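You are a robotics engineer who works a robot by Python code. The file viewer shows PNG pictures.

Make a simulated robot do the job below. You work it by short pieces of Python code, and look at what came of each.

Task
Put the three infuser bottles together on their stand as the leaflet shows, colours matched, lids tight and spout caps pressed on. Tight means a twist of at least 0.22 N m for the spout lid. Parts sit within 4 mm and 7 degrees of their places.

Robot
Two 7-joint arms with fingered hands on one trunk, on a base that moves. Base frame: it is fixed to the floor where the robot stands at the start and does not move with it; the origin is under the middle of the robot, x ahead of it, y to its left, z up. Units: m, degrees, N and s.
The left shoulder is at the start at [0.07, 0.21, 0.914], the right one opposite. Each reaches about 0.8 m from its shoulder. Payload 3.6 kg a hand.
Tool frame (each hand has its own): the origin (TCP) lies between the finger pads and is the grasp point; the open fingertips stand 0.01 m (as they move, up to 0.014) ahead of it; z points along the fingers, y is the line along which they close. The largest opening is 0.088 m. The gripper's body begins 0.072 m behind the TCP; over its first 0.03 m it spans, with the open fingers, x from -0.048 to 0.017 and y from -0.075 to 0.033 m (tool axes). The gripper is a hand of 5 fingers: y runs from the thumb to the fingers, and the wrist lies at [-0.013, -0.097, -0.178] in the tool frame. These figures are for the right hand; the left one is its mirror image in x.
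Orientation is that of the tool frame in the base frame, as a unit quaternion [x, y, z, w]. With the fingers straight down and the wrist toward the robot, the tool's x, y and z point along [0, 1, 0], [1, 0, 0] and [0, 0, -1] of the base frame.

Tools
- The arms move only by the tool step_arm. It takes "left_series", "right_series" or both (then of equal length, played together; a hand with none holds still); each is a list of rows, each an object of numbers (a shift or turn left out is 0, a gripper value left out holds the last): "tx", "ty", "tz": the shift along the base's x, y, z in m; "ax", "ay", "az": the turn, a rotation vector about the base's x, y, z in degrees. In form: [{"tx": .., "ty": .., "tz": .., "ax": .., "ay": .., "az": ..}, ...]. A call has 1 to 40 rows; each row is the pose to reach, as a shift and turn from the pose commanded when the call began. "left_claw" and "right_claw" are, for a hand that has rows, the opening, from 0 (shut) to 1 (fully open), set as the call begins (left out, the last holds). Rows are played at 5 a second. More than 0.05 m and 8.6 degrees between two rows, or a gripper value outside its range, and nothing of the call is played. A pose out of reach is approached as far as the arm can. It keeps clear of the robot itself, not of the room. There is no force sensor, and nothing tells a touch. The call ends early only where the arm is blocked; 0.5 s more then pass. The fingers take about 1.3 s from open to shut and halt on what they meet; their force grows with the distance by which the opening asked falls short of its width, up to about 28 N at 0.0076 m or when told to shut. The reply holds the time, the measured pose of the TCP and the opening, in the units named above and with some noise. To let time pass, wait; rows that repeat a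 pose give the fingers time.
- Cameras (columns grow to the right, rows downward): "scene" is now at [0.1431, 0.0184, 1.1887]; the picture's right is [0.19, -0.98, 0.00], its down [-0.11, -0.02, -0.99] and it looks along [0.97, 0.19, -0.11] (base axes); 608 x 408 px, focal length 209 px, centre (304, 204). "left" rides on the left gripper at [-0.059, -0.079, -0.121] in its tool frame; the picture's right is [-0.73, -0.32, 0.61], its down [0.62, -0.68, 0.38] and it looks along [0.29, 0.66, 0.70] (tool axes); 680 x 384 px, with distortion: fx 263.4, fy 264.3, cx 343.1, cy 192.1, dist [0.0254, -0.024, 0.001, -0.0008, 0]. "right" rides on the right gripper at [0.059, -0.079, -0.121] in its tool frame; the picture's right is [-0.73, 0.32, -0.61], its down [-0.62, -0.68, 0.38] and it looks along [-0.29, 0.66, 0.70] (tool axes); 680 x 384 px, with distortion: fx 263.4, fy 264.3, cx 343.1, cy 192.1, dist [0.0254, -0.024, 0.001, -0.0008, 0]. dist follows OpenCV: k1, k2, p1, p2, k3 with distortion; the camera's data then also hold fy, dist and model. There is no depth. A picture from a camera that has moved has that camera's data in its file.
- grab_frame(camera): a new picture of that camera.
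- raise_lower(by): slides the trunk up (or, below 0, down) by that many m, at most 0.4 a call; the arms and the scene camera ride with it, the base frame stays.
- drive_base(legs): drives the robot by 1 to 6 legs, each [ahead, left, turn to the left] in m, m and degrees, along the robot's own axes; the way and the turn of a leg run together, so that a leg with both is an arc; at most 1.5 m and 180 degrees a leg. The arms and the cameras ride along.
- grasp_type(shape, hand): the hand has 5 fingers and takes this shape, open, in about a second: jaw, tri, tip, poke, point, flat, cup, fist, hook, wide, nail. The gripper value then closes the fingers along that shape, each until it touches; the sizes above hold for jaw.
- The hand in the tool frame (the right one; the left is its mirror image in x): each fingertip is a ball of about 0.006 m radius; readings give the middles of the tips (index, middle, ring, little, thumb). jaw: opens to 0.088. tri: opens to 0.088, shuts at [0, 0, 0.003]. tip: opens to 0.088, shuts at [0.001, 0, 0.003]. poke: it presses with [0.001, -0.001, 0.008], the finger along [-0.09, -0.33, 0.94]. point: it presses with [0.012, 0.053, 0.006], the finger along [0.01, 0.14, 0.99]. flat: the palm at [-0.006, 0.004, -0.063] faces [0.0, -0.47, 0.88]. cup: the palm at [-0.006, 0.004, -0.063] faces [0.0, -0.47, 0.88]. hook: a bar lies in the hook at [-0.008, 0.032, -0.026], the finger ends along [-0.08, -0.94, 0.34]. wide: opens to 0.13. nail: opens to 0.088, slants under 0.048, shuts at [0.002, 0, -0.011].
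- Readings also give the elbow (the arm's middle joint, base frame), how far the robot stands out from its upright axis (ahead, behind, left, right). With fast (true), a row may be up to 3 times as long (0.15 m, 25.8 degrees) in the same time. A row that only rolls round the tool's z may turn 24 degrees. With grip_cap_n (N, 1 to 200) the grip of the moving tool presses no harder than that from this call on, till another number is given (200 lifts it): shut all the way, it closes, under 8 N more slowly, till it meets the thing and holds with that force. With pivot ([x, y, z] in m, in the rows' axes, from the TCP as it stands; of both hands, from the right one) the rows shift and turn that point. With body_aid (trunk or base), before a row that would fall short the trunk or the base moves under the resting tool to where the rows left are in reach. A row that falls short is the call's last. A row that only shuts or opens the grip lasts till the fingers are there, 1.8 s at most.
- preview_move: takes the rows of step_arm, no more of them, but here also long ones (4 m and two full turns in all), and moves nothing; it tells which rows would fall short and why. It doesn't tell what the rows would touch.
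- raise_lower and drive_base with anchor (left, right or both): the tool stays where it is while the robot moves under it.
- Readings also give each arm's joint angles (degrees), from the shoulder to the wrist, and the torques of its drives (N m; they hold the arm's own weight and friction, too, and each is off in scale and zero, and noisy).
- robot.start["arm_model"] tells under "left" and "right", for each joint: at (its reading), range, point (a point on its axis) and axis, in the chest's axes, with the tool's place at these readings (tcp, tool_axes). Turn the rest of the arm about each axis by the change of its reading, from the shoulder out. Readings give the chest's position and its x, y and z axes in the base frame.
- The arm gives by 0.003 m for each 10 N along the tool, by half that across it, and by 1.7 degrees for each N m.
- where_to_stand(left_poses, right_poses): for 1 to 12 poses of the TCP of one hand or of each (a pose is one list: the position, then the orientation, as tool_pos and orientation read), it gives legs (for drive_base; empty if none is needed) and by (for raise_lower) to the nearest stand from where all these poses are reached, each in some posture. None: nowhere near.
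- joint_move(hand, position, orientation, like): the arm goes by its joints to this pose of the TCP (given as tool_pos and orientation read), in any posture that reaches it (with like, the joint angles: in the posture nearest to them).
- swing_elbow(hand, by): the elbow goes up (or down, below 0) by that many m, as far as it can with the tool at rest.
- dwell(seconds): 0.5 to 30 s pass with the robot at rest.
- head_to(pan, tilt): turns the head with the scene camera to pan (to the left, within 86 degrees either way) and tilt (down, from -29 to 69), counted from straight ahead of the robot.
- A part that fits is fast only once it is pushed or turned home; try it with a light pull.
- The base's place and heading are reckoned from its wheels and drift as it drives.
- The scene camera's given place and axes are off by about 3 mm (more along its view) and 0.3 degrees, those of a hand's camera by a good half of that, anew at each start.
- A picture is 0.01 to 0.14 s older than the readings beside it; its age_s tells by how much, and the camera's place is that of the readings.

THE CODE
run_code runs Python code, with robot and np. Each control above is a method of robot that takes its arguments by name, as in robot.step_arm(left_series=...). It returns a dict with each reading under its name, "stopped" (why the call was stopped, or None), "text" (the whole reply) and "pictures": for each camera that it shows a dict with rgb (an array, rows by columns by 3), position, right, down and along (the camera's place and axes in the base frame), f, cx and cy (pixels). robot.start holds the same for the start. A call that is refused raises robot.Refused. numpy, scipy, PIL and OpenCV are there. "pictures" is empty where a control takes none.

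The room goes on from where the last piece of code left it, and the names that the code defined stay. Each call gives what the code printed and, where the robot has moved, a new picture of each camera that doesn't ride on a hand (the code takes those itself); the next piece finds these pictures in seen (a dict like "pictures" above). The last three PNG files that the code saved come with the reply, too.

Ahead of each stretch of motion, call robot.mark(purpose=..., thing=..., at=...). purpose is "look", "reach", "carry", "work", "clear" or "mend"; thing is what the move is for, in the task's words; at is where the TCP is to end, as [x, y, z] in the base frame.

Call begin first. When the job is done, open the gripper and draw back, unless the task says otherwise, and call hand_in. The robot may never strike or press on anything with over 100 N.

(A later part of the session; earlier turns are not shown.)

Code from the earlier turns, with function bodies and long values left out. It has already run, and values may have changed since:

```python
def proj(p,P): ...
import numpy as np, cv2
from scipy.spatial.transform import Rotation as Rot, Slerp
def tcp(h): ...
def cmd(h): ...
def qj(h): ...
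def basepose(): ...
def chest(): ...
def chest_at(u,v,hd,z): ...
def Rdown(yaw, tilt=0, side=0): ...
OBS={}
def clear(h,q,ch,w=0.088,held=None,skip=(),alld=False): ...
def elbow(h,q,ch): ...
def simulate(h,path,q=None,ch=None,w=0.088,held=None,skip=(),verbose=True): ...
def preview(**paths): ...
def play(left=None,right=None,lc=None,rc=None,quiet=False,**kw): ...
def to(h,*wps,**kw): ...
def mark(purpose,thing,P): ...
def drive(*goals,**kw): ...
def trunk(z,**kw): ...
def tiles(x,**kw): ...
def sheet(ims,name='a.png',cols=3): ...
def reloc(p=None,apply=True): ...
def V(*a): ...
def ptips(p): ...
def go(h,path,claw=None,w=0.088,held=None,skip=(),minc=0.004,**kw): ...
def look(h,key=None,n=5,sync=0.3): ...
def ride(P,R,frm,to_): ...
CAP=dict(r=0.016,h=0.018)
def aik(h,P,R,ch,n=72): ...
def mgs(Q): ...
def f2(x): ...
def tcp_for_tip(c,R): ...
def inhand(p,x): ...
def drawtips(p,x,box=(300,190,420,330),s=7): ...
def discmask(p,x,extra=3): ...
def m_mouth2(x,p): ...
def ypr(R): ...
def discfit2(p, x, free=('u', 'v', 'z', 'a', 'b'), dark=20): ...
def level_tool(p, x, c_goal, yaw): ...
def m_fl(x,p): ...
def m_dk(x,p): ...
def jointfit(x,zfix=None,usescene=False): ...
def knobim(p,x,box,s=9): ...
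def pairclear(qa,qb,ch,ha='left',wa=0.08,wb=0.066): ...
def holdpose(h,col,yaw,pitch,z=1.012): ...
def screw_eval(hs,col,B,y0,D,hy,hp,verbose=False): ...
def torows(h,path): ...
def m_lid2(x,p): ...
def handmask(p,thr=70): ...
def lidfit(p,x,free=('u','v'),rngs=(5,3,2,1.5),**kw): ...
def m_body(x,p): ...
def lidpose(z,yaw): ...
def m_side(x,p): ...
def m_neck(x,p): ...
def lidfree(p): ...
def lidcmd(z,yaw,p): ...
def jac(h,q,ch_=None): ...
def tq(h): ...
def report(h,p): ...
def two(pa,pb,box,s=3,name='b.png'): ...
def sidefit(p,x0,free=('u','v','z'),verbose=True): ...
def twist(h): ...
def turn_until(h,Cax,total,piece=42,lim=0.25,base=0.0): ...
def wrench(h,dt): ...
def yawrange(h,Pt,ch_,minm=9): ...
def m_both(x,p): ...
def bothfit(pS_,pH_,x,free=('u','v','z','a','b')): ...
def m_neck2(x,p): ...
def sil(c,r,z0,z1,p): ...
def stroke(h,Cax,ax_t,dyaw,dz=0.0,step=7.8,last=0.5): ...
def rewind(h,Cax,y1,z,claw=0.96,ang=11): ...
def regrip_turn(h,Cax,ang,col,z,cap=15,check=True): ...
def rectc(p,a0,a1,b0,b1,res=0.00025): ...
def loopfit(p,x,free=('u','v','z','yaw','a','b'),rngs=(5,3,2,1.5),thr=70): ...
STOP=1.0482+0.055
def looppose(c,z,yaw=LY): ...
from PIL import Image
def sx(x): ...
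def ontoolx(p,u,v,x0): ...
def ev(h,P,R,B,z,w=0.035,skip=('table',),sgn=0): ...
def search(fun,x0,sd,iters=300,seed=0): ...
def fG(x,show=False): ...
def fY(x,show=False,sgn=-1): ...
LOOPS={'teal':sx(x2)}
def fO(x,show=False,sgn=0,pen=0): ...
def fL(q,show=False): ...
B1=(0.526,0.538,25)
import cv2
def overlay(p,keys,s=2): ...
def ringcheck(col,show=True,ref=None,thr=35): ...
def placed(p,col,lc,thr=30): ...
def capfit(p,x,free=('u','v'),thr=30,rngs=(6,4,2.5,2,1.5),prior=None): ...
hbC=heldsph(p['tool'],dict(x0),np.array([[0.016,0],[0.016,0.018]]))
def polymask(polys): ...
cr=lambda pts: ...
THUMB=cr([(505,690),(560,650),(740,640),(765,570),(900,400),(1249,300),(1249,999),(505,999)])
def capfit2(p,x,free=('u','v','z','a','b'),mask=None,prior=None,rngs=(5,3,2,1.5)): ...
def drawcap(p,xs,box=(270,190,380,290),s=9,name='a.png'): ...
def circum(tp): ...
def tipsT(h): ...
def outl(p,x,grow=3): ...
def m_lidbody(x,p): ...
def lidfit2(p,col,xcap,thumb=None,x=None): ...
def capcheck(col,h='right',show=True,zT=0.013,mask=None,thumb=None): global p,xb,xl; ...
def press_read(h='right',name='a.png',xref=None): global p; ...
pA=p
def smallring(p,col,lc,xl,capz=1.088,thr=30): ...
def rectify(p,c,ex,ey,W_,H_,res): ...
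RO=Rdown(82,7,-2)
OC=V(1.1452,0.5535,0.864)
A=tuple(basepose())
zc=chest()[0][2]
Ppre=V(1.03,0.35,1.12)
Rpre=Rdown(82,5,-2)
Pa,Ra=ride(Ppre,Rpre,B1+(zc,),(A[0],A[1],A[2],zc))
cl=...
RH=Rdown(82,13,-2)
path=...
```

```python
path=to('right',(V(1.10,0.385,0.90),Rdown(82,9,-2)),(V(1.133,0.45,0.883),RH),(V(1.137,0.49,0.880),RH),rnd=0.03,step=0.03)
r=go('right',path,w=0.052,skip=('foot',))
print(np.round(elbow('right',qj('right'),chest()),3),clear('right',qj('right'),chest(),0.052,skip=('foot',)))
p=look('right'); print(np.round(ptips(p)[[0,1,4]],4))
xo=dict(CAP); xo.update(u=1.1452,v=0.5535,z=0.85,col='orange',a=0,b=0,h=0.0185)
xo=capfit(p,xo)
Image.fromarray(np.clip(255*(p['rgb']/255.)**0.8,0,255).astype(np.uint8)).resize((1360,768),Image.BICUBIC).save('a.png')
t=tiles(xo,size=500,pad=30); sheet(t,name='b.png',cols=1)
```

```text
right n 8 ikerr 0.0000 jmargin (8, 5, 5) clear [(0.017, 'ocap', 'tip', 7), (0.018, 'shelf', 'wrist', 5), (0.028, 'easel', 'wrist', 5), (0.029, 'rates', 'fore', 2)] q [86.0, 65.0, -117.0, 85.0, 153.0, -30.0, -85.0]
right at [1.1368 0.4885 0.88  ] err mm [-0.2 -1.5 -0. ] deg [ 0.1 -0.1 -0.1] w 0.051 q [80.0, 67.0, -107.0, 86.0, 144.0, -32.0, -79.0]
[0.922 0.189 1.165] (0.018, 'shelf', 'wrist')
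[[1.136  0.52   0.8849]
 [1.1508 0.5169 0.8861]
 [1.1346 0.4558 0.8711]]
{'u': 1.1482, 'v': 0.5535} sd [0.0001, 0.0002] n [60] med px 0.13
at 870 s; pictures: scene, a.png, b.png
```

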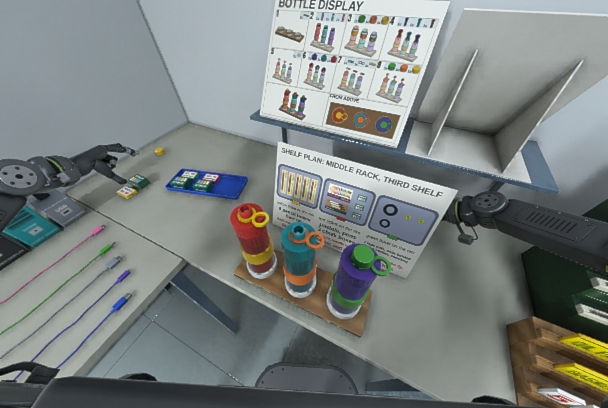

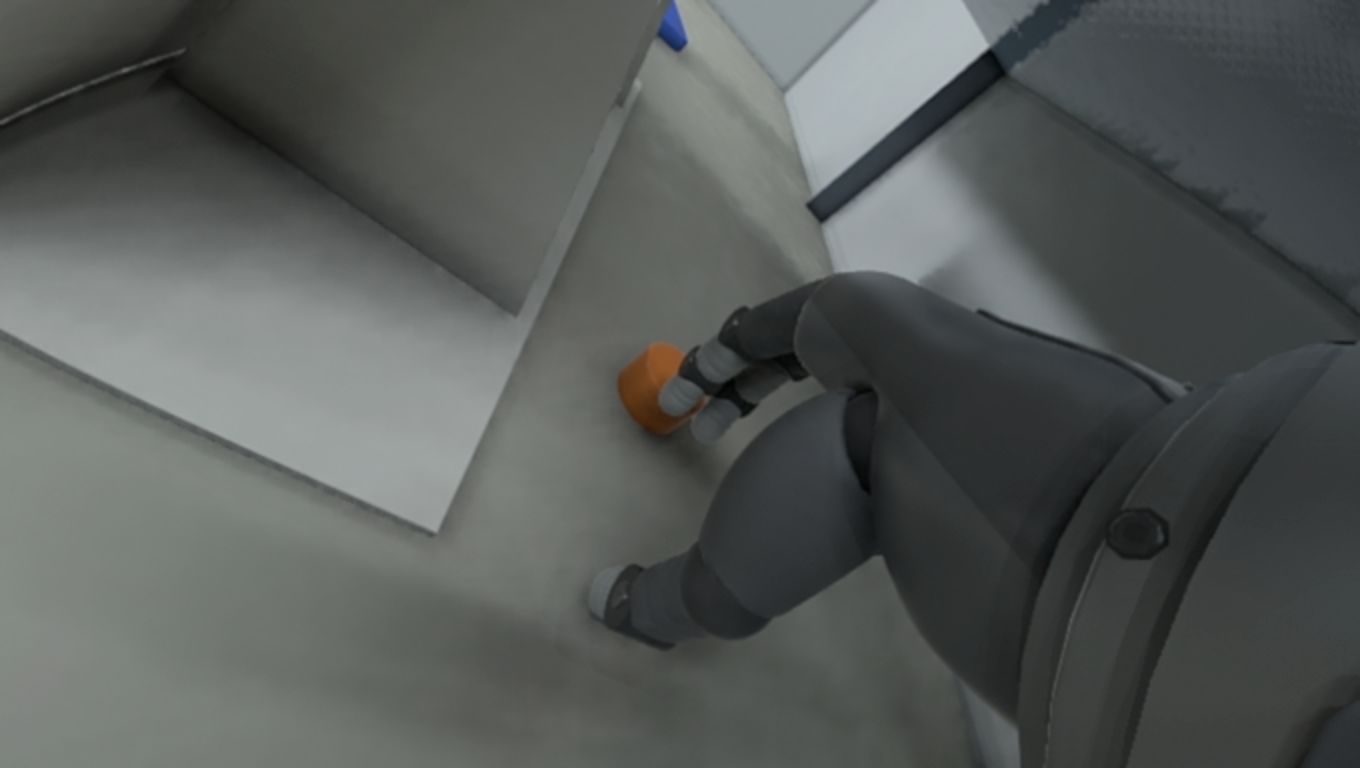

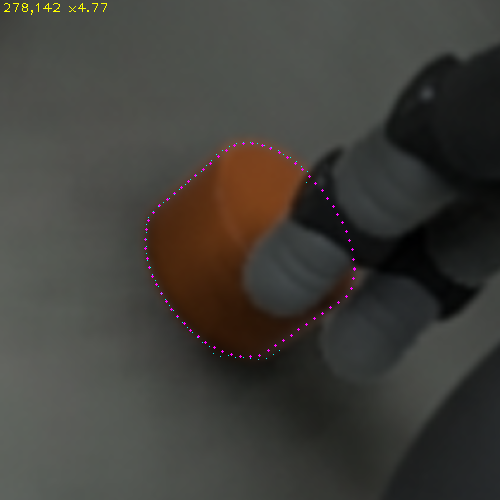

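```python
Ph=V(1.1465,0.5525,0.877)
path=to('right',(Ph,RH),step=0.022)
r=go('right',path,w=0.052,skip=('foot','ocap'))
print(np.round(elbow('right',qj('right'),chest()),3),clear('right',qj('right'),chest(),0.052,skip=('foot','ocap')))
p=look('right'); print(np.round(ptips(p)[[0,1,4]],4),p['tool'][0]-cmd('right')[0])
xo=capfit(p,xo)
t=tiles(xo,size=600,pad=40); sheet(t,name='b.png',cols=1)
```

```text
right n 4 ikerr 0.0000 jmargin (20, 5, 0) clear [(0.015, 'shelf', 'wrist', 2), (0.016, 'board', 'cam', 3), (0.026, 'easel', 'wrist', 1), (0.037, 'rib1', 'palm', 2)] q [81.0, 57.0, -109.0, 82.0, 143.0, -27.0, -73.0]
right at [1.1453 0.5515 0.8779] err mm [-1.2 -1.   0.9] deg [ 0.2 -0.1  0.1] w 0.051 q [81.0, 58.0, -108.0, 84.0, 141.0, -27.0, -72.0]
[0.948 0.23  1.16 ] (0.014, 'board', 'cam')
[[1.1409 0.5839 0.8826]
 [1.1558 0.5808 0.8838]
 [1.1395 0.5197 0.8687]] [-0.00124443 -0.0010869   0.00140015]
{'u': 1.1453, 'v': 0.5533} sd [0.0001, 0.0001] n [112] med px 0.50
at 871 s; pictures: scene, b.png
```

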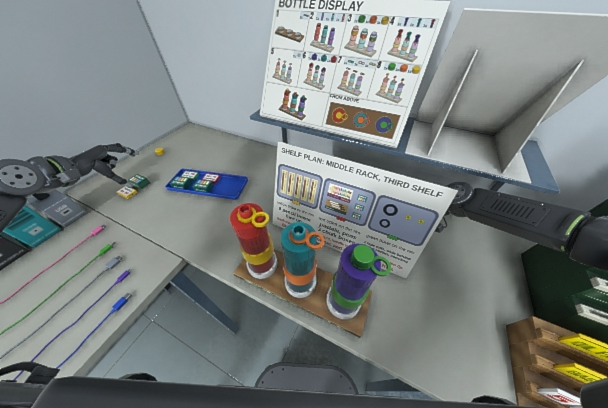

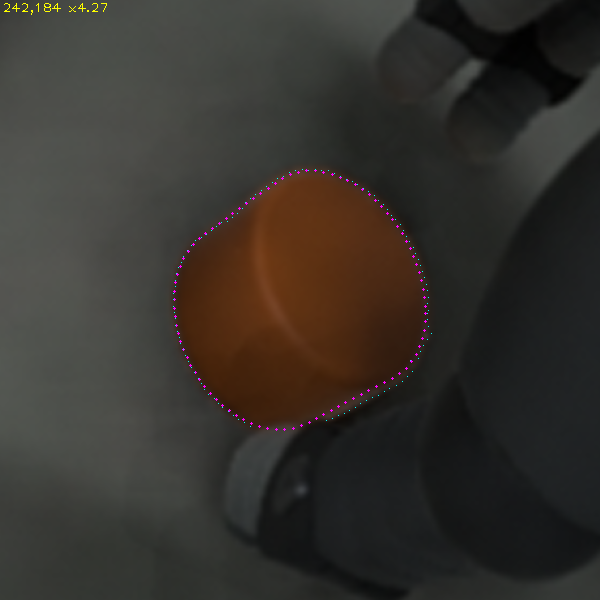

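```python
RO=Rdown(82,6.5,-2)
off=RO@V(-0.0005,-0.0005,0.0025)
Pg=V(xo['u']-off[0]+0.0006,xo['v']-off[1]+0.0005,0.863)
path=to('right',(V(Pg[0],Pg[1],0.869),Rdown(82,10,-2)),(Pg,RO),n=4)
r=go('right',path,w=0.052,skip=('foot','ocap','table'))
print(clear('right',qj('right'),chest(),0.052,skip=('foot','ocap','table')))
p=look('right'); print(np.round(ptips(p)[[0,1,4]],4),p['tool'][0]-cmd('right')[0])
xo=capfit(p,xo,thr=22)
T=p['tool']; print('axis at tip height in tool',np.round(1000*(V(xo['u'],xo['v'],T[0][2]-0.0025)-T[0])@T[1],1))
t=tiles(xo,size=600,pad=40); sheet(t,name='b.png',cols=1)
```

```text
right n 4 ikerr 0.0000 jmargin (24, 5, 0) clear [(0.014, 'shelf', 'wrist', 3), (0.015, 'board', 'cam', 0), (0.023, 'easel', 'fore', 3), (0.035, 'rib1', 'palm', 2)] q [86.0, 53.0, -116.0, 82.0, 135.0, -27.0, -63.0]
right at [1.1448 0.5547 0.8633] err mm [-0.6  0.6  0.3] deg [-0.3 -0.1  0.3] w 0.0507 q [86.0, 53.0, -116.0, 82.0, 134.0, -27.0, -62.0]
(0.013, 'shelf', 'wrist')
[[1.1405 0.5889 0.8636]
 [1.1563 0.5863 0.8643]
 [1.14   0.5238 0.857 ]] [-0.00004701  0.00139352  0.00023591]
{'u': 1.1458, 'v': 0.5542} sd [0.0001, 0.0001] n [107] med px 0.47
axis at tip height in tool [-0.7 -2.1  2.3]
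at 872 s; pictures: scene, b.png
```

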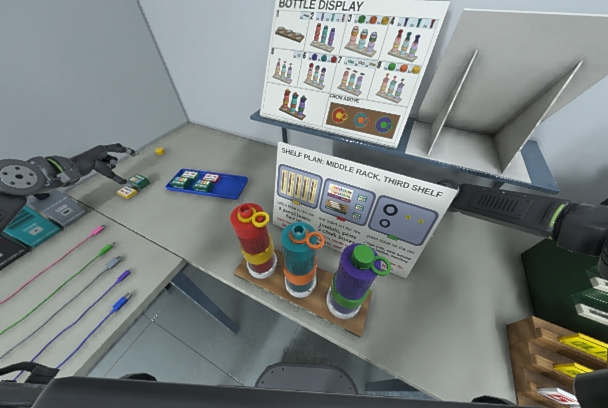

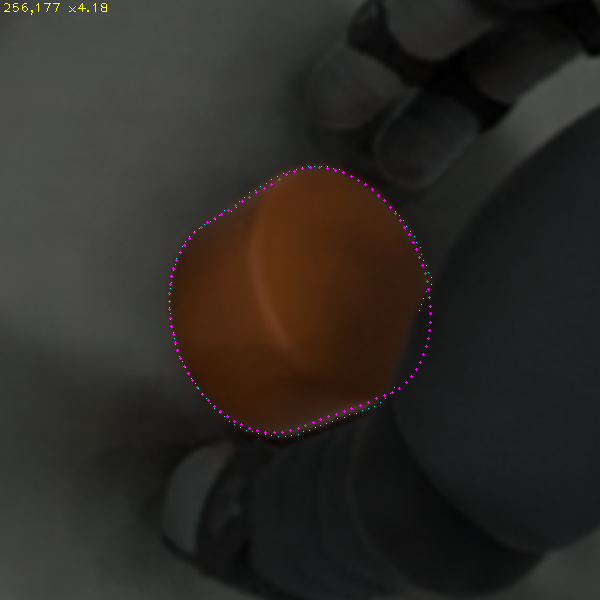

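```python
Pc,Rc=cmd('right')
r=play(right=[(Pc,Rc)],rc=0.0,grip_cap_n=20)
print(np.round(1000*tipsT('right'),1),circum(tipsT('right')))
mark('carry','orange cap',V(0.827,0.703,1.10))
path=to('right',(Pc+V(0,-0.002,0.008),Rdown(82,9,-2)),(Pc+V(-0.004,-0.025,0.014),Rdown(82,12,-2)),n=3)
r=go('right',path,w=0.03,skip=('foot','ocap','table'))
print(np.round(1000*tipsT('right'),1),circum(tipsT('right')))
p=look('right'); T=p['tool']; cc,rr=circum(tipsT('right'))
def capin(p,h,col,zT=0.0135,mask=None,x=None):
    T=p['tool']; cc,rr=circum(tipsT(h))
    if x is None:
        c0=T[0]+T[1]@V(cc[0],cc[1],zT); e=Rot.from_matrix(T[1]@np.diag([1,-1,-1.])).apply([0,0,1])
        x=dict(CAP,col=col,h=0.0185,u=c0[0],v=c0[1],z=c0[2],a=-np.degrees(np.arcsin(e[1])),b=np.degrees(np.arcsin(e[0])))
    xa=capfit2(p,x,mask=mask,prior=dict(z=0.002,a=8,b=8)); print(inhand(p,xa),'circum',np.round(cc*1000,1)); return xa
xa=capin(p,'right','orange',mask=polymask([THUMB]))
drawcap(p,[xa]);
```

```text
right at [1.1447 0.5544 0.8628] err mm [-0.6 -0.3 -0.3] deg [-0.2 -0.1  0.2] w 0.0187 q [86.0, 53.0, -116.0, 82.0, 134.0, -27.0, -62.0]
[[  7.   13.    4.5]
 [ -9.3  14.1   3. ]
 [ -1.2 -24.2   1.9]] (array([-0.00236403, -0.00443965]), np.float64(0.01979460471159952))
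right n 3 ikerr 0.0000 jmargin (24, 5, 2) clear [(0.012, 'shelf', 'wrist', 0), (0.015, 'board', 'cam', 0), (0.023, 'easel', 'wrist', 0), (0.035, 'rib1', 'palm', 1)] q [81.0, 60.0, -108.0, 85.0, 140.0, -29.0, -72.0]
right at [1.1425 0.5302 0.8762] err mm [ 1.2  0.5 -0.9] deg [ 0.1 -0.1 -0. ] w 0.0199 q [83.0, 60.0, -110.0, 85.0, 141.0, -28.0, -73.0]
[[  8.4  12.    3. ]
 [ -6.9  13.7   2.5]
 [ -2.  -23.8   1. ]] (array([-0.00119158, -0.00462423]), np.float64(0.01919279991371376))
{'u': 1.1448, 'v': 0.5303, 'z': 0.8618, 'a': 13.7023, 'b': -6.2112} sd [0.0005, 0.0008, 0.0005, 2.5192, 1.89] n [68] med px 0.08
(array([-2.4, -2.5, 14.5]), array([ 0.041, -0.042, -0.998])) circum [-1.2 -4.6]
at 876 s; pictures: scene, a.png
```

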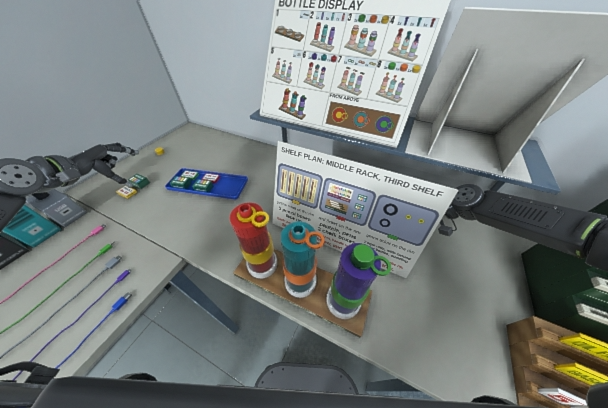

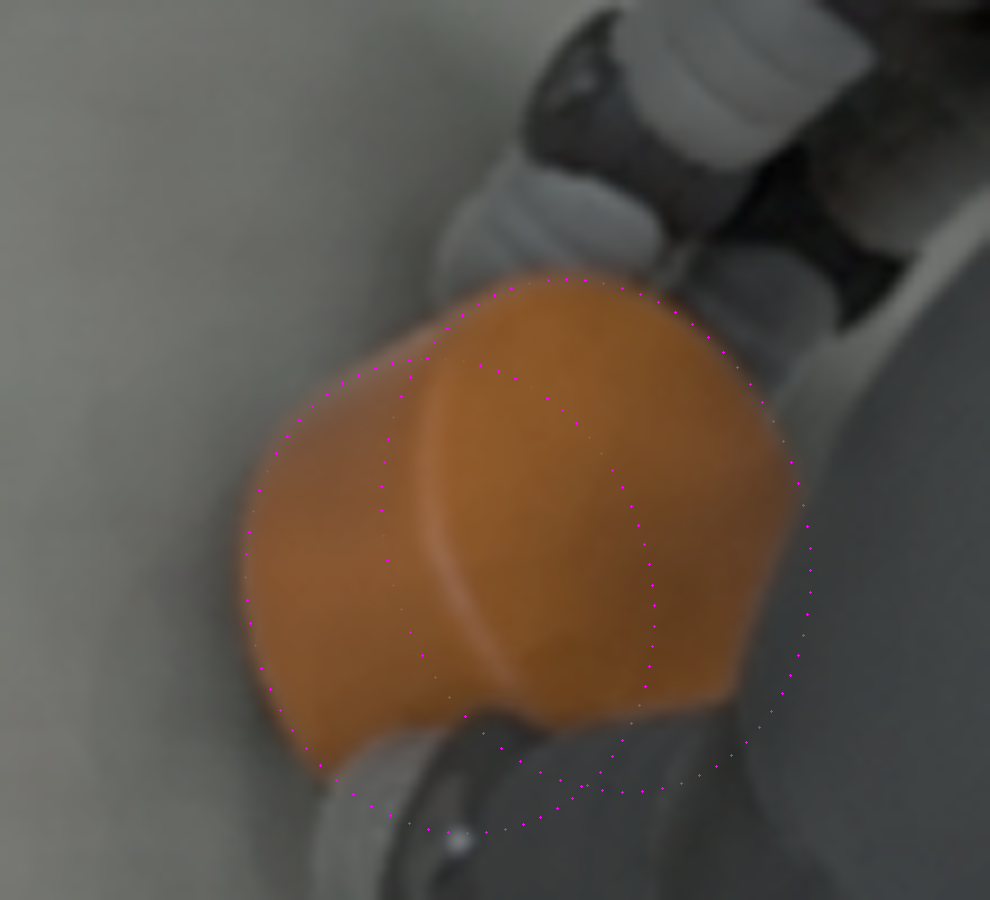

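```python
OBS.pop('ocap',None)
path=to('right',(V(1.133,0.45,0.885),Rdown(82,12,-2)),(V(1.10,0.385,0.90),Rdown(84,9,-1)),(V(1.01,0.36,0.945),Rdown(92,6,0)),rnd=0.035,step=0.035)
r=go('right',path,w=0.03,skip=('foot','table'),minc=0.01)
cl=[clear('right',qj('right'),chest_at(*basepose(),z),0.03) for z in (1.25,1.3,1.35,1.39)]; print(cl)
if min(c[0] for c in cl)>0.025: r=trunk(1.39)
print(np.round(1000*tipsT('right'),1),circum(tipsT('right')))
p=look('right')
xa=capin(p,'right','orange',mask=polymask([THUMB]))
drawcap(p,[xa]);
```

```text
right n 9 ikerr 0.0000 jmargin (20, 5, 2) clear [(0.015, 'shelf', 'wrist', 0), (0.024, 'easel', 'wrist', 1), (0.029, 'rates', 'fore', 4), (0.032, 'board', 'cam', 0)] q [90.0, 98.0, -106.0, 112.0, 126.0, -54.0, -72.0]
right at [1.0094 0.3602 0.9446] err mm [-0.6  0.2 -0.4] deg [-0.1 -0.2 -0.1] w 0.0183 q [83.0, 99.0, -99.0, 113.0, 126.0, -53.0, -72.0]
[(0.061, 'board', 'fing'), (0.065, 'board', 'curl'), (0.072, 'board', 'fing'), (0.084, 'board', 'fing')]
chest z 1.3944
[[  7.3  12.8   3.3]
 [ -8.3  14.5   3. ]
 [ -1.2 -23.8   1.8]] (array([-0.00244772, -0.00422321]), np.float64(0.019616514467250813))
{'u': 1.0129, 'v': 0.3597, 'z': 1.1249, 'a': 7.5576, 'b': -0.4232} sd [0.0004, 0.0009, 0.0008, 2.7026, 1.6102] n [68] med px 0.11
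(array([-2.2, -2.4, 15. ]), array([ 0.013, -0.028, -1.   ])) circum [-2.4 -4.2]
at 881 s; pictures: scene, a.png
```

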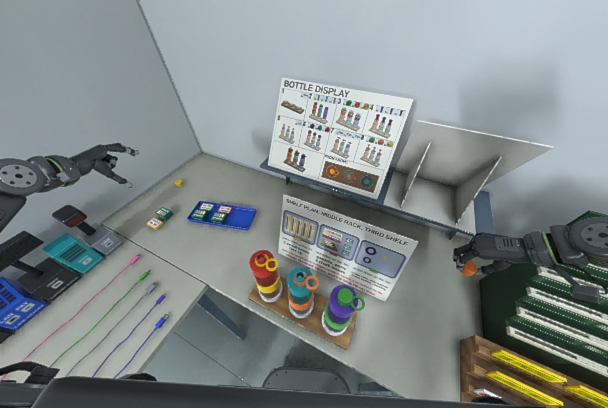

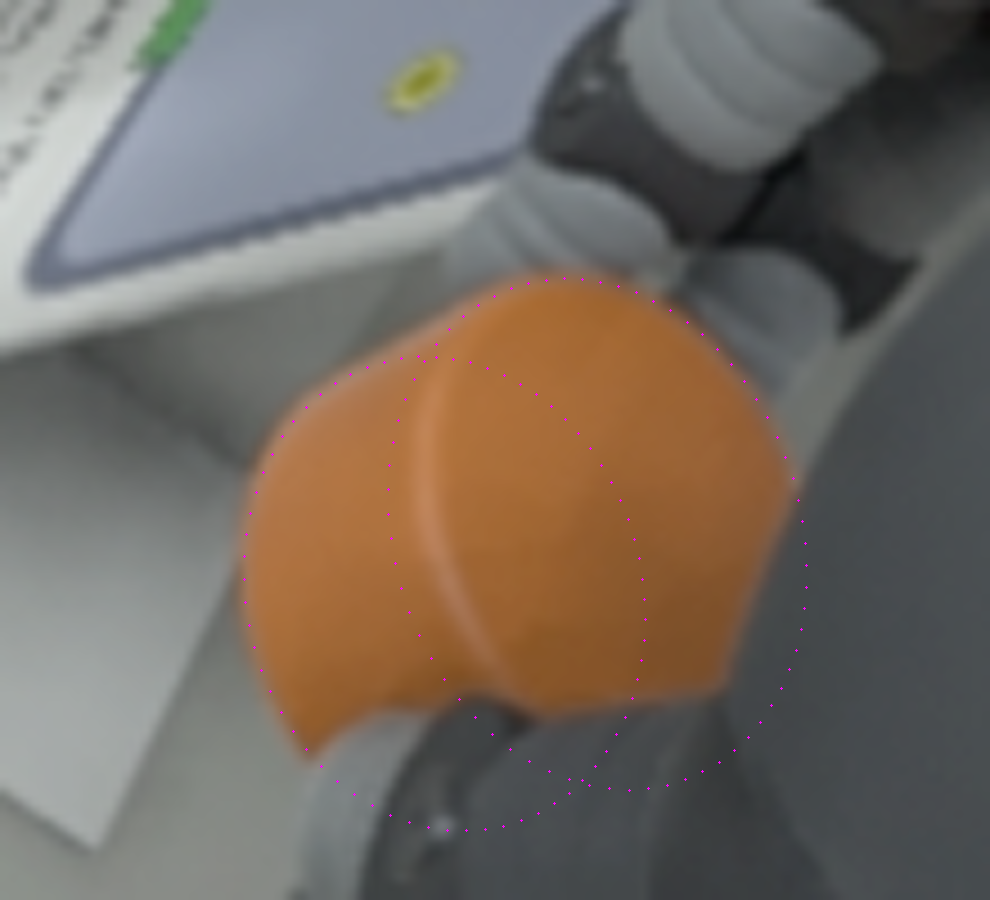

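```python
from scipy.optimize import least_squares
from scipy.ndimage import map_coordinates, gaussian_filter
def capgeo(T,par,f=0.0012,r=0.016,h=0.0185):
    c=np.array(par[:3]); n=np.array([par[3],par[4],-1.]); n/=np.linalg.norm(n)
    e1=np.cross(n,[0,1,0]); e1/=np.linalg.norm(e1); e2=np.cross(n,e1)
    def circ(rr,hh,th): return T[0]+(c+hh*n+rr*(np.cos(th)[:,None]*e1+np.sin(th)[:,None]*e2))@T[1].T
    return circ,n,c
def capsil(p,par,f=0.0012):
    circ,n,c=capgeo(p['tool'],par); th=np.linspace(0,2*np.pi,120,endpoint=False)
    prof=[(0.016,0.0003),(0.0157,0),(0.016,0.0185-f),(0.016-0.3*f,0.0185-0.3*f),(0.016-f,0.0185)]
    P=np.vstack([proj(p,circ(a,b,th)) for a,b in prof]).astype(np.float32)
    return cv2.convexHull(P)[:,0,:], proj(p,circ(0.016-0.5*f,0.0185-0.15*f,th)).astype(np.float32)
def sdist(poly,pts): return np.array([cv2.pointPolygonTest(poly.reshape(-1,1,2),(float(a),float(b)),True) for a,b in pts])
def chroma(im,col):
    im=im.astype(float); R_,G_,B_=im[...,0],im[...,1],im[...,2]; s=R_+G_+B_+20
    return {'orange':(R_-B_)/s,'yellow':(0.5*(R_+G_)-B_)/s,'green':(G_-0.5*(R_+B_))/s}[col]
def cappts(p,par,col,mask,rng=3.5,ridge_rng=5):
    hull,rim=capsil(p,par); im=p['rgb'].astype(float)
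    ch_={'orange':im[...,0]-im[...,2],'yellow':0.5*(im[...,0]+im[...,1])-im[...,2],'green':im[...,1]-0.5*(im[...,0]+im[...,2])}[col]
    d=np.r_[0,np.cumsum(np.linalg.norm(np.diff(np.vstack([hull,hull[:1]]),axis=0),axis=1))]; s=np.arange(0,d[-1],1.5)
    H=np.vstack([hull,hull[:1]]); Pq=np.c_[np.interp(s,d,H[:,0]),np.interp(s,d,H[:,1])]
    Tn=np.roll(Pq,-1,0)-np.roll(Pq,1,0); N=np.c_[Tn[:,1],-Tn[:,0]]; N/=np.linalg.norm(N,axis=1)[:,None]; N*=np.sign(((Pq-Pq.mean(0))*N).sum(1))[:,None]
    t=np.arange(-rng,rng+.01,0.25); E=[]
    for q,nn in zip(Pq,N):
        L=q+t[:,None]*nn
        if not mask[np.round(L[:,1]).astype(int),np.round(L[:,0]).astype(int)].all(): continue
        v=map_coordinates(ch_,[L[:,1],L[:,0]],order=1); a,b=v[:4].mean(),v[-4:].mean()
        if a-b<20: continue
        k=np.where(v<(a+b)/2)[0][0]
        if k>0: E.append(q+nn*(t[k-1]+0.25*(v[k-1]-(a+b)/2)/(v[k-1]-v[k])))
    g=gaussian_filter(im[...,2]+0.5*im[...,1],0.6); Rr=[]; t=np.arange(-ridge_rng,ridge_rng+.01,0.25); cen=rim.mean(0)
    ins=sdist(hull,rim)
    for q,dd in zip(rim,ins):
        if dd<7: continue
        nn=(q-cen)/np.linalg.norm(q-cen); L=q+t[:,None]*nn
        if not mask[np.round(L[:,1]).astype(int),np.round(L[:,0]).astype(int)].all(): continue
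        v=map_coordinates(g,[L[:,1],L[:,0]],order=3); w=v[8:-8]-0.5*(v[:-16]+v[16:]); k=np.argmax(w)
        if w[k]>3 and 0<k<len(w)-1: Rr.append(L[k+8])
    return np.array(E),np.array(Rr).reshape(-1,2)
def capfit3(p,h,col,par0,mask,tips=None,show=True,name='a.png',sdc=0.0008):
    par=np.array(par0,float); cc=circum(tipsT(h) if tips is None else tips)[0]
    for it in range(3):
        E,Rr=cappts(p,par,col,mask,rng=3.5 if it else 5,ridge_rng=7 if it==0 else 5)
        def res(x):
            hull,rim=capsil(p,x); n=np.array([x[3],x[4],-1.]); ax=x[:2]+n[:2]*(x[2]-0.0028)
            return np.r_[sdist(hull,E)/0.5,sdist(rim,Rr)/0.4,(ax-cc)/sdc*2,(x[2]-par0[2])/0.002]
        s=least_squares(res,par,x_scale=[1e-3]*3+[0.03]*2,diff_step=None,jac=lambda x:np.array([(res(x+dx)-res(x-dx))/(2*dx.sum()) for dx in np.diag([1e-4]*3+[0.005]*2)]).T,loss='soft_l1'); par=s.x
    print('cap in tool mm',np.round(par[:3]*1000,1),'normal',np.round(par[3:],3),'n',len(E),len(Rr),'rms',round(float(np.sqrt(np.mean(s.fun**2))),2),'circum',np.round(cc*1000,1))
    if show:
        hull,rim=capsil(p,par); c=hull.mean(0).astype(int); box=(c[0]-55,c[1]-50,c[0]+55,c[1]+50); sc=8
        im=cv2.resize(np.clip(255*(p['rgb'][box[1]:box[3],box[0]:box[2]]/255.)**0.7,0,255).astype(np.uint8),None,fx=sc,fy=sc,interpolation=cv2.INTER_CUBIC)
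        for pts,colr in ((hull,(255,0,255)),(rim[::2],(255,0,255)),(E,(0,255,255)),(Rr,(0,0,255))):
            for a in pts: cv2.circle(im,(int((a[0]-box[0]+.5)*sc),int((a[1]-box[1]+.5)*sc)),2,colr,-1)
        Image.fromarray(im).save(name)
    return par
cr9=lambda pts:[(270+a/9,190+b/9) for a,b in pts]
THUMB2=cr9([(290,770),(370,690),(480,670),(710,670),(785,480),(1000,200),(1500,200),(1500,1400),(290,1400)])
MO=polymask([THUMB2])
parO=capfit3(p,'right','orange',[-0.002,-0.004,0.0135,-0.03,0.07],MO)
tipsA=np.array([[7.3,16.9,3.5],[-7.8,14.8,1.6],[0.0,-20.5,2.4]])/1000
MA=polymask([THUMB,[(250,200),(315,200),(315,300),(250,300)]])
MA2=polymask([THUMB,[(250,200),(309,200),(305,300),(250,300)]])
capfit3(pA,'right','green',[0.0027,-0.0008,0.0122,0,0],MA2,tips=tipsA,name='b.png')
```

```text
cap in tool mm [ 0.1 -6.4  9.9] normal [-0.038  0.096] n 72 19 rms 0.81 circum [-2.4 -4.2]
cap in tool mm [ 2.3 -1.5 10.4] normal [0.059 0.022] n 40 10 rms 0.37 circum [ 2.2 -1.5]
at 881 s; pictures: a.png, b.png
```

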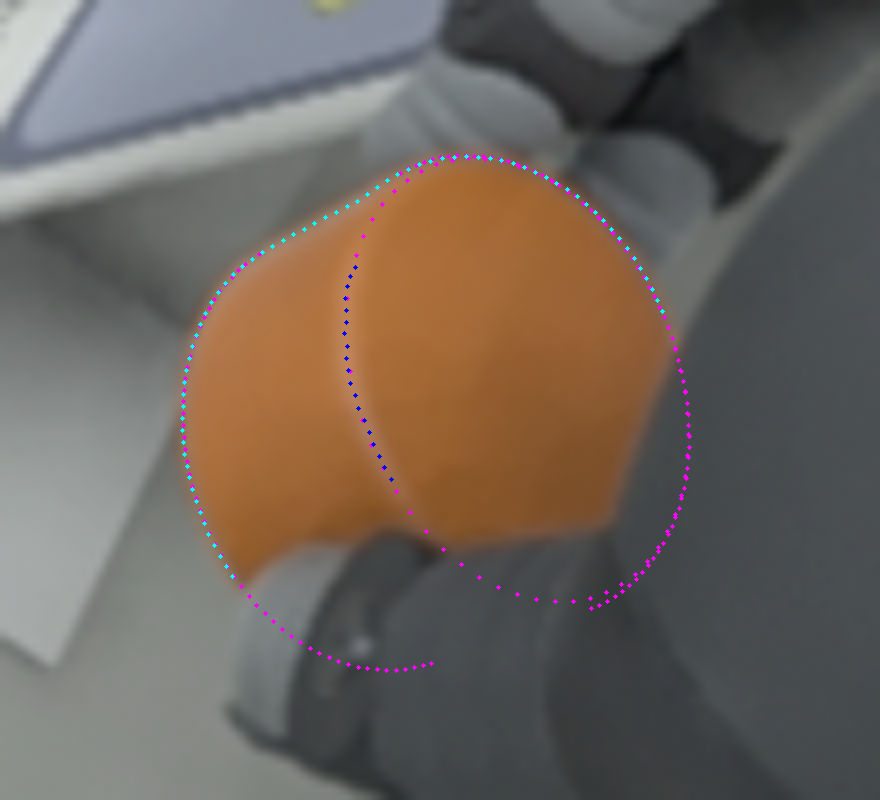

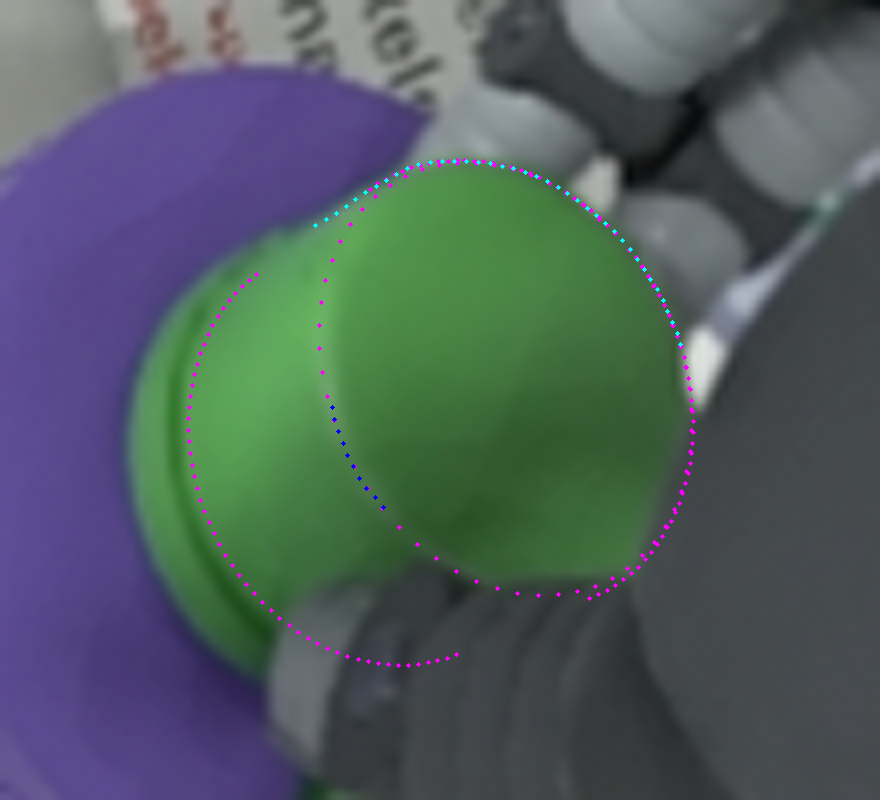

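```python
cT=V(-0.0015,-0.0048,0.0132); nT=V(-0.037,0.105,-1); nT/=np.linalg.norm(nT)
def cappose(C,z,yaw,cT,nT):
    R=Rdown(yaw); n=R@nT; ax=np.cross(n,[0,0,1]); R=Rot.from_rotvec(ax/np.linalg.norm(ax)*np.arccos(n[2])).as_matrix()@R if np.linalg.norm(ax)>1e-9 else R
    return V(C[0],C[1],z)-R@cT,R
C=np.array([0.8275,0.703])
P1,R1=cappose(C,STOP+0.008,148,cT,nT); P2,R2=cappose(C,1.082,148,cT,nT); print(P1,ypr(R1))
path=to('right',(V(0.92,0.45,1.16),Rdown(115,6,-2)),(V(0.835,0.67,1.155),R1),(P1,R1),rnd=0.05,ang=8)
q=simulate('right',path+[(P2,R2)],w=0.03,held=hbC,skip=('tspout',))
print(preview(right=path+[(P2,R2)])['text'][:30])
```

```text
[0.82356087 0.7031106  1.1247647 ] [147.9   6.   -2.1]
right n 13 ikerr 0.0000 jmargin (23, 4, 5) clear [(-0.004, 'tbot', 'held', 12), (0.035, 'pspout', 'held', 7), (0.056, 'pbot', 'held', 8), (0.057, 'rbot', 'curl', 12)] q [81.0, 30.0, -104.0, 110.0, 112.0, -45.0, -60.0]
preview: every row is in reach
right fingertips at the last pose, as now bent (base frame): [[1.075, -0.07, 1.094], [1.09, -0.065, 1.095], [1.106, -0.086, 1.151], [1.116, -0.084, 1.156], [1.092, -0.104, 1.091]]
every row is in reach
right fi
at 881 s; pictures: scene
```

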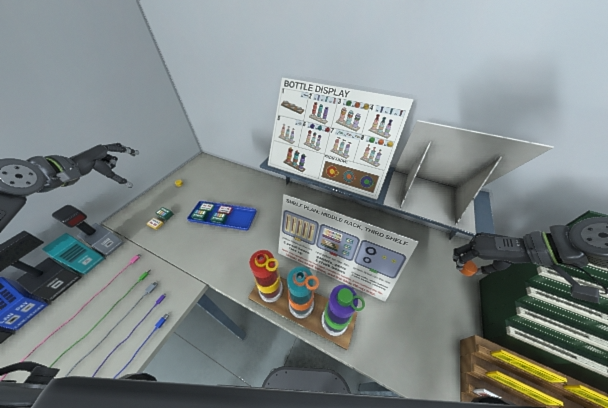

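```python
r=play(right=path)
def capstate(p,h,col,lidcol,mask,thumb,zT,nT0,show=True):
    T=p['tool']; par=capfit3(p,h,col,[cT[0],cT[1],zT,nT0[0],nT0[1]],mask,show=show)
    o=(p['position']-T[0])@T[1]; c=o+(par[:3]-o)*(zT-o[2])/(par[2]-o[2])
    cw=T[0]+T[1]@c; n=T[1]@np.array([par[3],par[4],-1.])
    xcap=dict(CAP,u=cw[0],v=cw[1],z=cw[2],a=0,b=0,h=0.0185,col=col)
    xl=lidfit2(p,lidcol,xcap,thumb=thumb)
    print('cap bottom tool',np.round(c*1000,1),'z',round(cw[2],4),'tilt deg',np.round(np.degrees(n[:2]),1),'lid-cap mm',np.round([1000*(xl['u']-cw[0]),1000*(xl['v']-cw[1])],1),'tool-cmd',np.round(1000*(T[0]-cmd(h)[0]),1))
    return cw,xl,c
LOOPS['red']=dict(LOOPS['teal'],u=0.8236,v=0.8187,col='yellow')
p=look('right')
MO2=MO.copy()
cw,xl,c=capstate(p,'right','orange','teal',MO2,THUMB2,0.0132,nT)
t=tiles(xl,size=700,pad=20); sheet(t,name='b.png',cols=1)
```

```text
right at [0.822  0.7033 1.1242] err mm [-1.5  0.2 -0.6] deg [-0.   0.5 -0. ] w 0.0179 q [84.0, 31.0, -103.0, 113.0, 113.0, -46.0, -58.0]
cap in tool mm [ 0.3 -8.   8. ] normal [-0.037  0.099] n 69 18 rms 1.38 circum [-3.7 -4.5]
{'u': 0.8269, 'v': 0.7052} sd [0.0001, 0.0001] n [101] med px 0.31
cap bottom tool [-2.  -5.2 13.2] z 1.1127 tilt deg [ 0.7 -0.2] lid-cap mm [1.1 0.5] tool-cmd [-1.5  1.   1.1]
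at 884 s; pictures: scene, a.png, b.png
```

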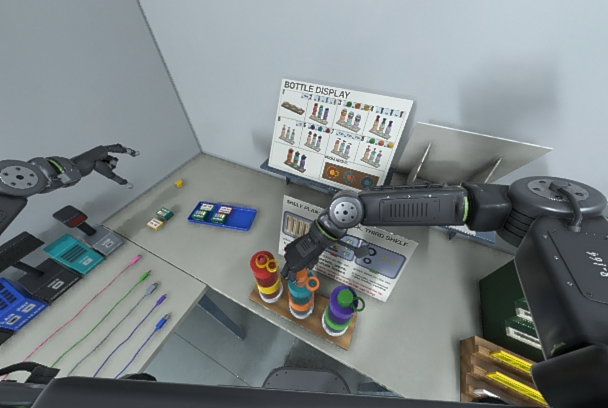

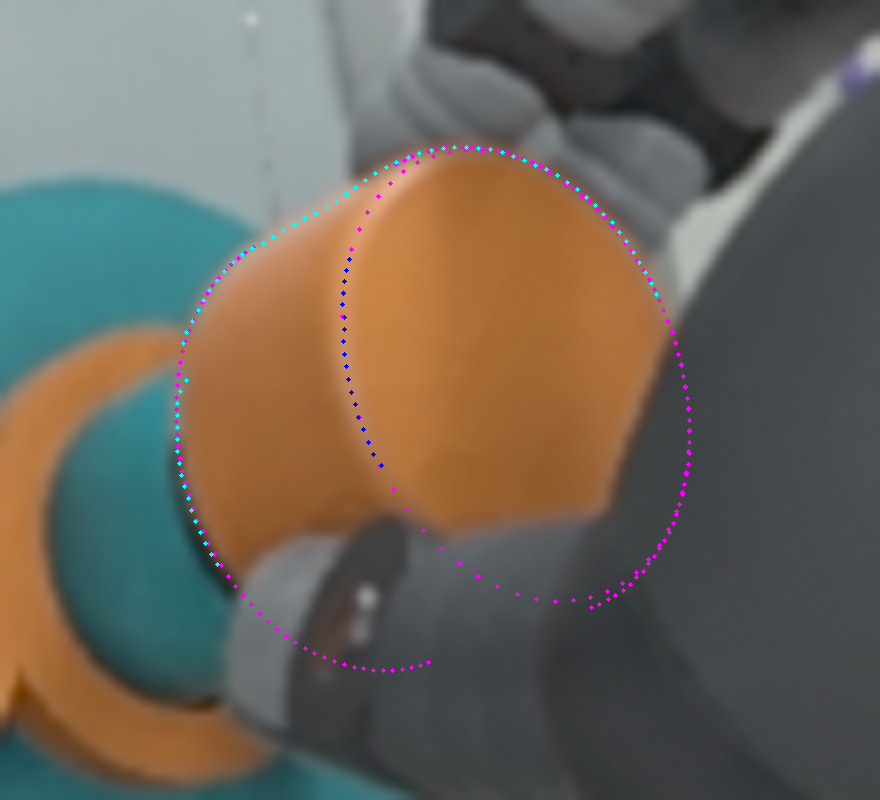

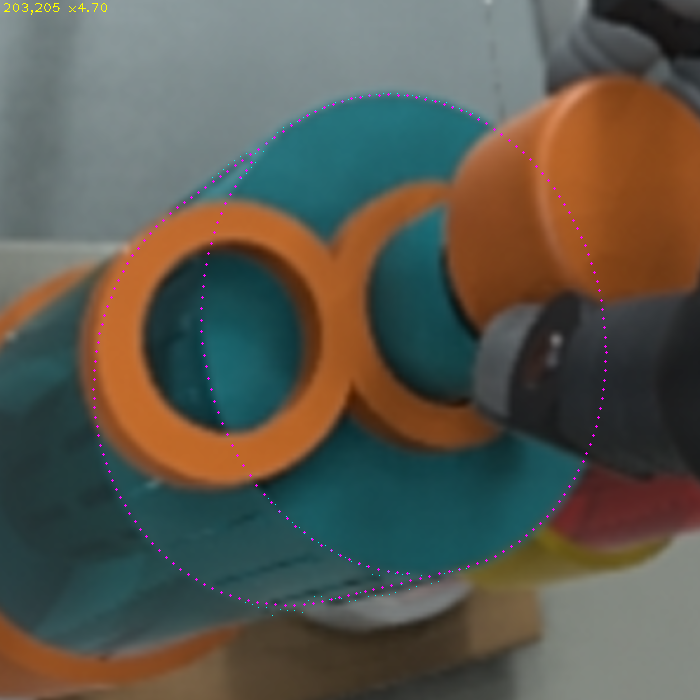

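```python
Pc,Rc=cmd('right'); Pn=Pc+V(0.0011,0.0005,0)
r=play(right=[(Pn+V(0,0,-z),Rc) for z in (0.003,0.0075)])
tq0=tq('right')
p=look('right'); cw,xl,c=capstate(p,'right','orange','teal',MO2&polymask([[(250,200),(300,200),(300,245),(250,245)]]),THUMB2,0.0132,nT)
```

```text
right at [0.8236 0.7039 1.1169] err mm [-0.4 -0.2 -0.8] deg [ 0.  -0.2 -0. ] w 0.0194 q [83.0, 31.0, -103.0, 113.0, 112.0, -46.0, -58.0]
cap in tool mm [ 0.  -7.1  9.1] normal [-0.043  0.087] n 63 18 rms 1.18 circum [-3.7 -4.5]
{'u': 0.8269, 'v': 0.7022} sd [0.0001, 0.0001] n [102] med px 0.27
cap bottom tool [-1.8 -4.9 13.2] z 1.1037 tilt deg [ 1.2 -0.3] lid-cap mm [-0.3 -0.5] tool-cmd [-0.6 -1.1 -0.3]
at 886 s; pictures: scene, a.png
```

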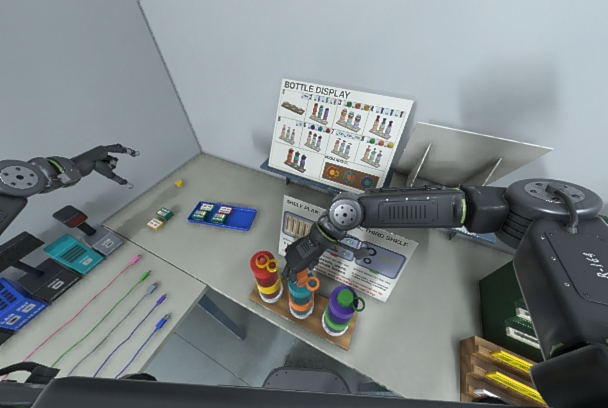

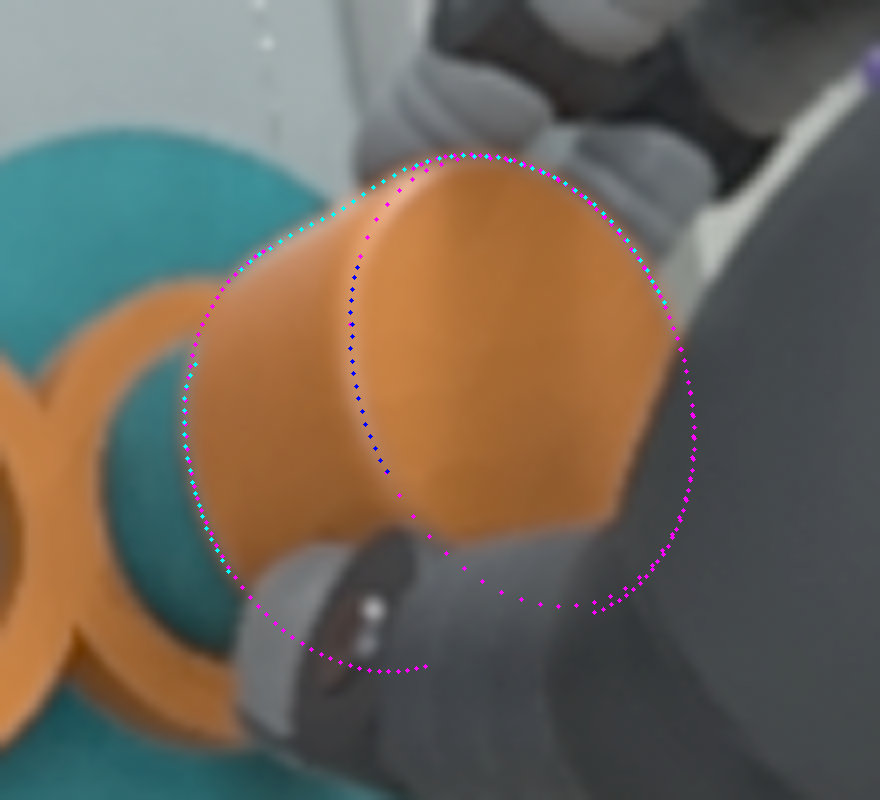

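```python
def pread(h='right',name='a.png',box=None):
    global p
    p=look(h,n=3); T=p['tool']
    print('tcp z',round(T[0][2],4),'tool-cmd',np.round(1000*(T[0]-cmd(h)[0]),1),'wrench',np.round(wrench(h,tq(h)-tq0),2),'tips z',np.round(ptips(p)[[0,1,4],2]-0.006,4))
    box=box or ((220,180,380,320) if h=='right' else (300,180,460,320))
    Image.fromarray(np.clip(255*(p['rgb'][box[1]:box[3],box[0]:box[2]]/255.)**0.8,0,255).astype(np.uint8)).resize((960,840),Image.BICUBIC).save(name)
mark('work','orange cap',V(0.824,0.704,1.10))
Pc,Rc=cmd('right'); Pn=Pc+V(-0.0002,-0.0003,0)
r=play(right=[(Pn+V(0,0,-z),Rc) for z in (0.002,0.005,0.009,0.012)])
pread()
```

```text
right at [0.8236 0.7019 1.1057] err mm [ 0.  -1.4  0.1] deg [-0.  -0.2 -0.1] w 0.0198 q [81.0, 31.0, -103.0, 112.0, 112.0, -46.0, -59.0]
tcp z 1.1059 tool-cmd [ 0.1 -1.2  0.2] wrench [ 0.27 -0.5   1.73 -0.07 -0.03  0.04] tips z [1.0981 1.0987 1.0946]
at 887 s; pictures: scene, a.png
```

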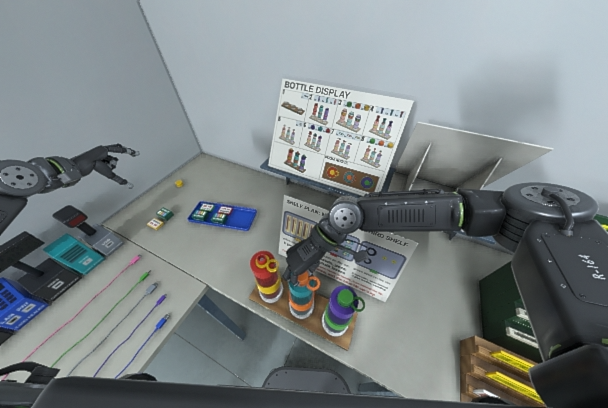

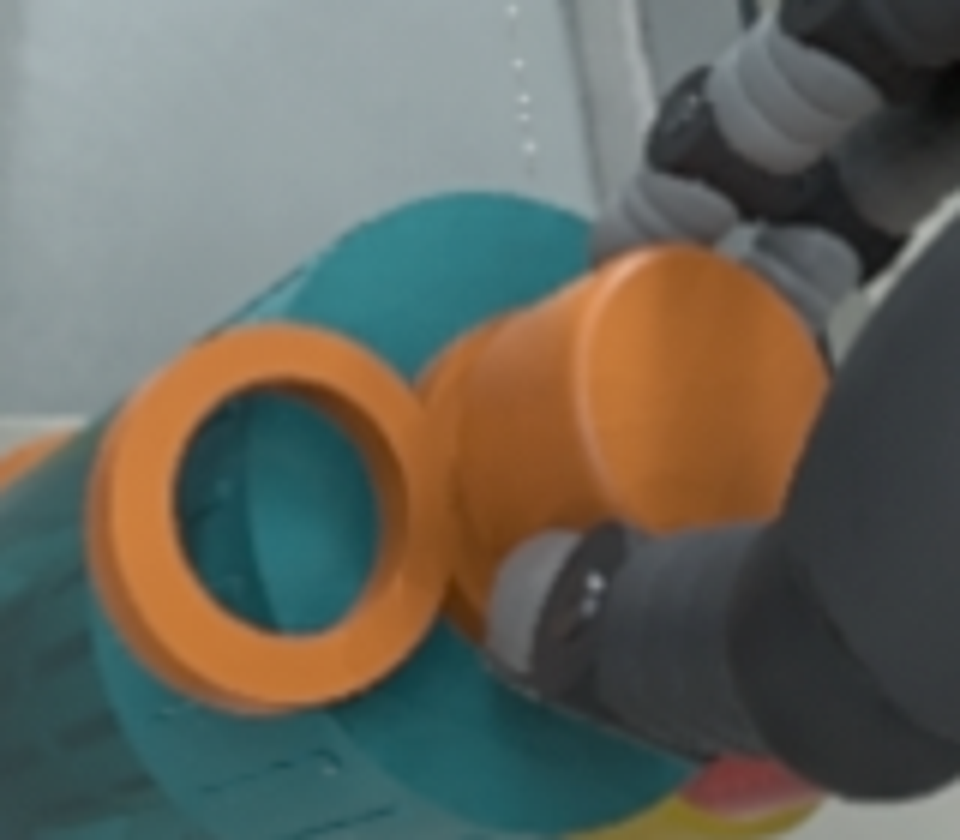

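```python
Pc,Rc=cmd('right')
r=play(right=[(Pc+V(0,0,-z),Rc) for z in (0.003,0.006,0.009,0.0118)])
pread(); pA=p
```

```text
right at [0.8212 0.7022 1.1001] err mm [-2.4 -0.6  6.2] deg [ 0.1 -0.2 -0.1] w 0.0199 q [80.0, 31.0, -104.0, 112.0, 111.0, -45.0, -59.0]
tcp z 1.1001 tool-cmd [-0.2 -0.7  4.3] wrench [-0.13  1.76 13.66 -0.15 -0.05  0.02] tips z [1.0924 1.0924 1.0897]
at 888 s; pictures: scene, a.png
```

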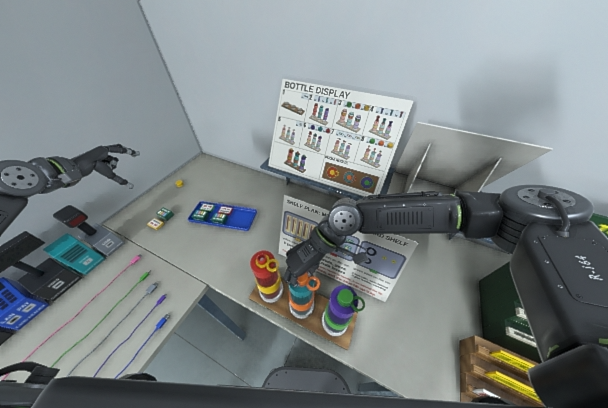

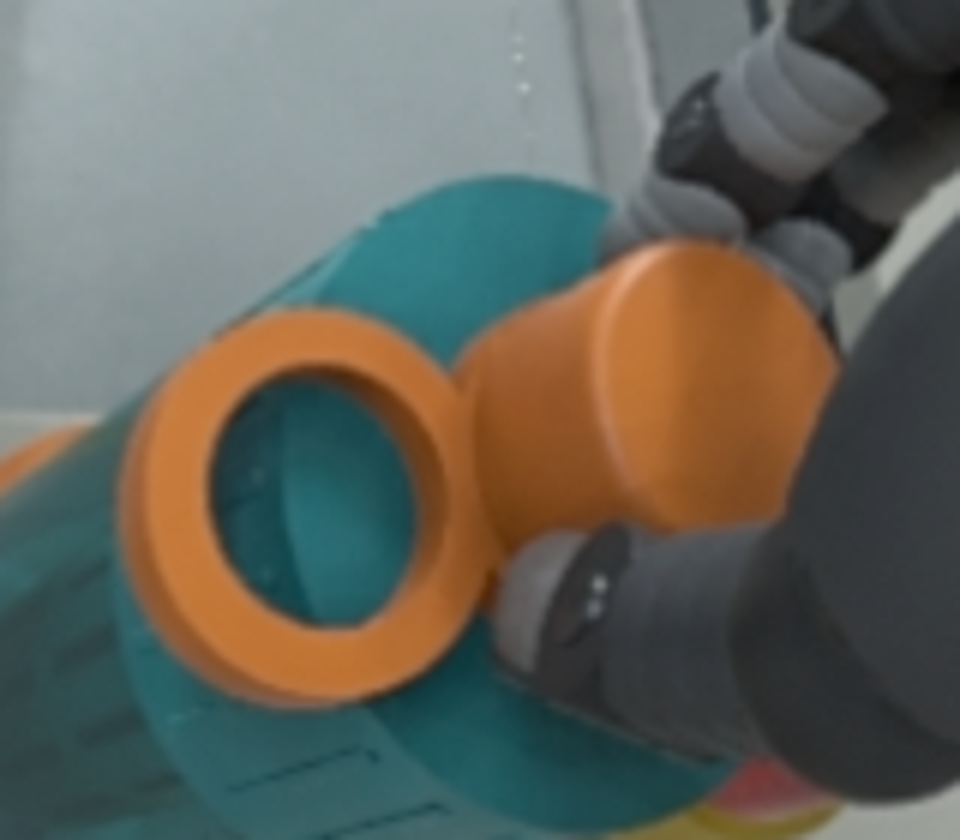

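```python
Pc,Rc=cmd('right')
r=play(right=[(Pc+V(0,0,-0.002),Rc)])
pread(); pA=p
r=play(right=[(V(Pc[0],Pc[1],z),Rc) for z in (1.099,1.104,1.108)])
pread()
two(pA,p,(220,180,380,320),s=4,name='b.png')
```

```text
right at [0.8216 0.7025 1.0996] err mm [-1.9 -0.   5.9] deg [ 0.2 -0.3 -0. ] w 0.0198 q [82.0, 31.0, -105.0, 112.0, 112.0, -45.0, -60.0]
tcp z 1.0997 tool-cmd [ 0.2 -0.2  4.2] wrench [-0.49 -1.19 17.02 -0.03 -0.04 -0.09] tips z [1.092  1.0922 1.089 ]
right at [0.8226 0.7019 1.1038] err mm [-0.9 -0.6 -4.2] deg [-0.1  0.3 -0. ] w 0.0183 q [82.0, 31.0, -104.0, 112.0, 112.0, -45.0, -59.0]
tcp z 1.1047 tool-cmd [-0.4  0.1 -2.3] wrench [-0.89 -0.49 -1.39 -0.07 -0.28 -0.09] tips z [1.0972 1.0976 1.0946]
at 890 s; pictures: scene, a.png, b.png
```

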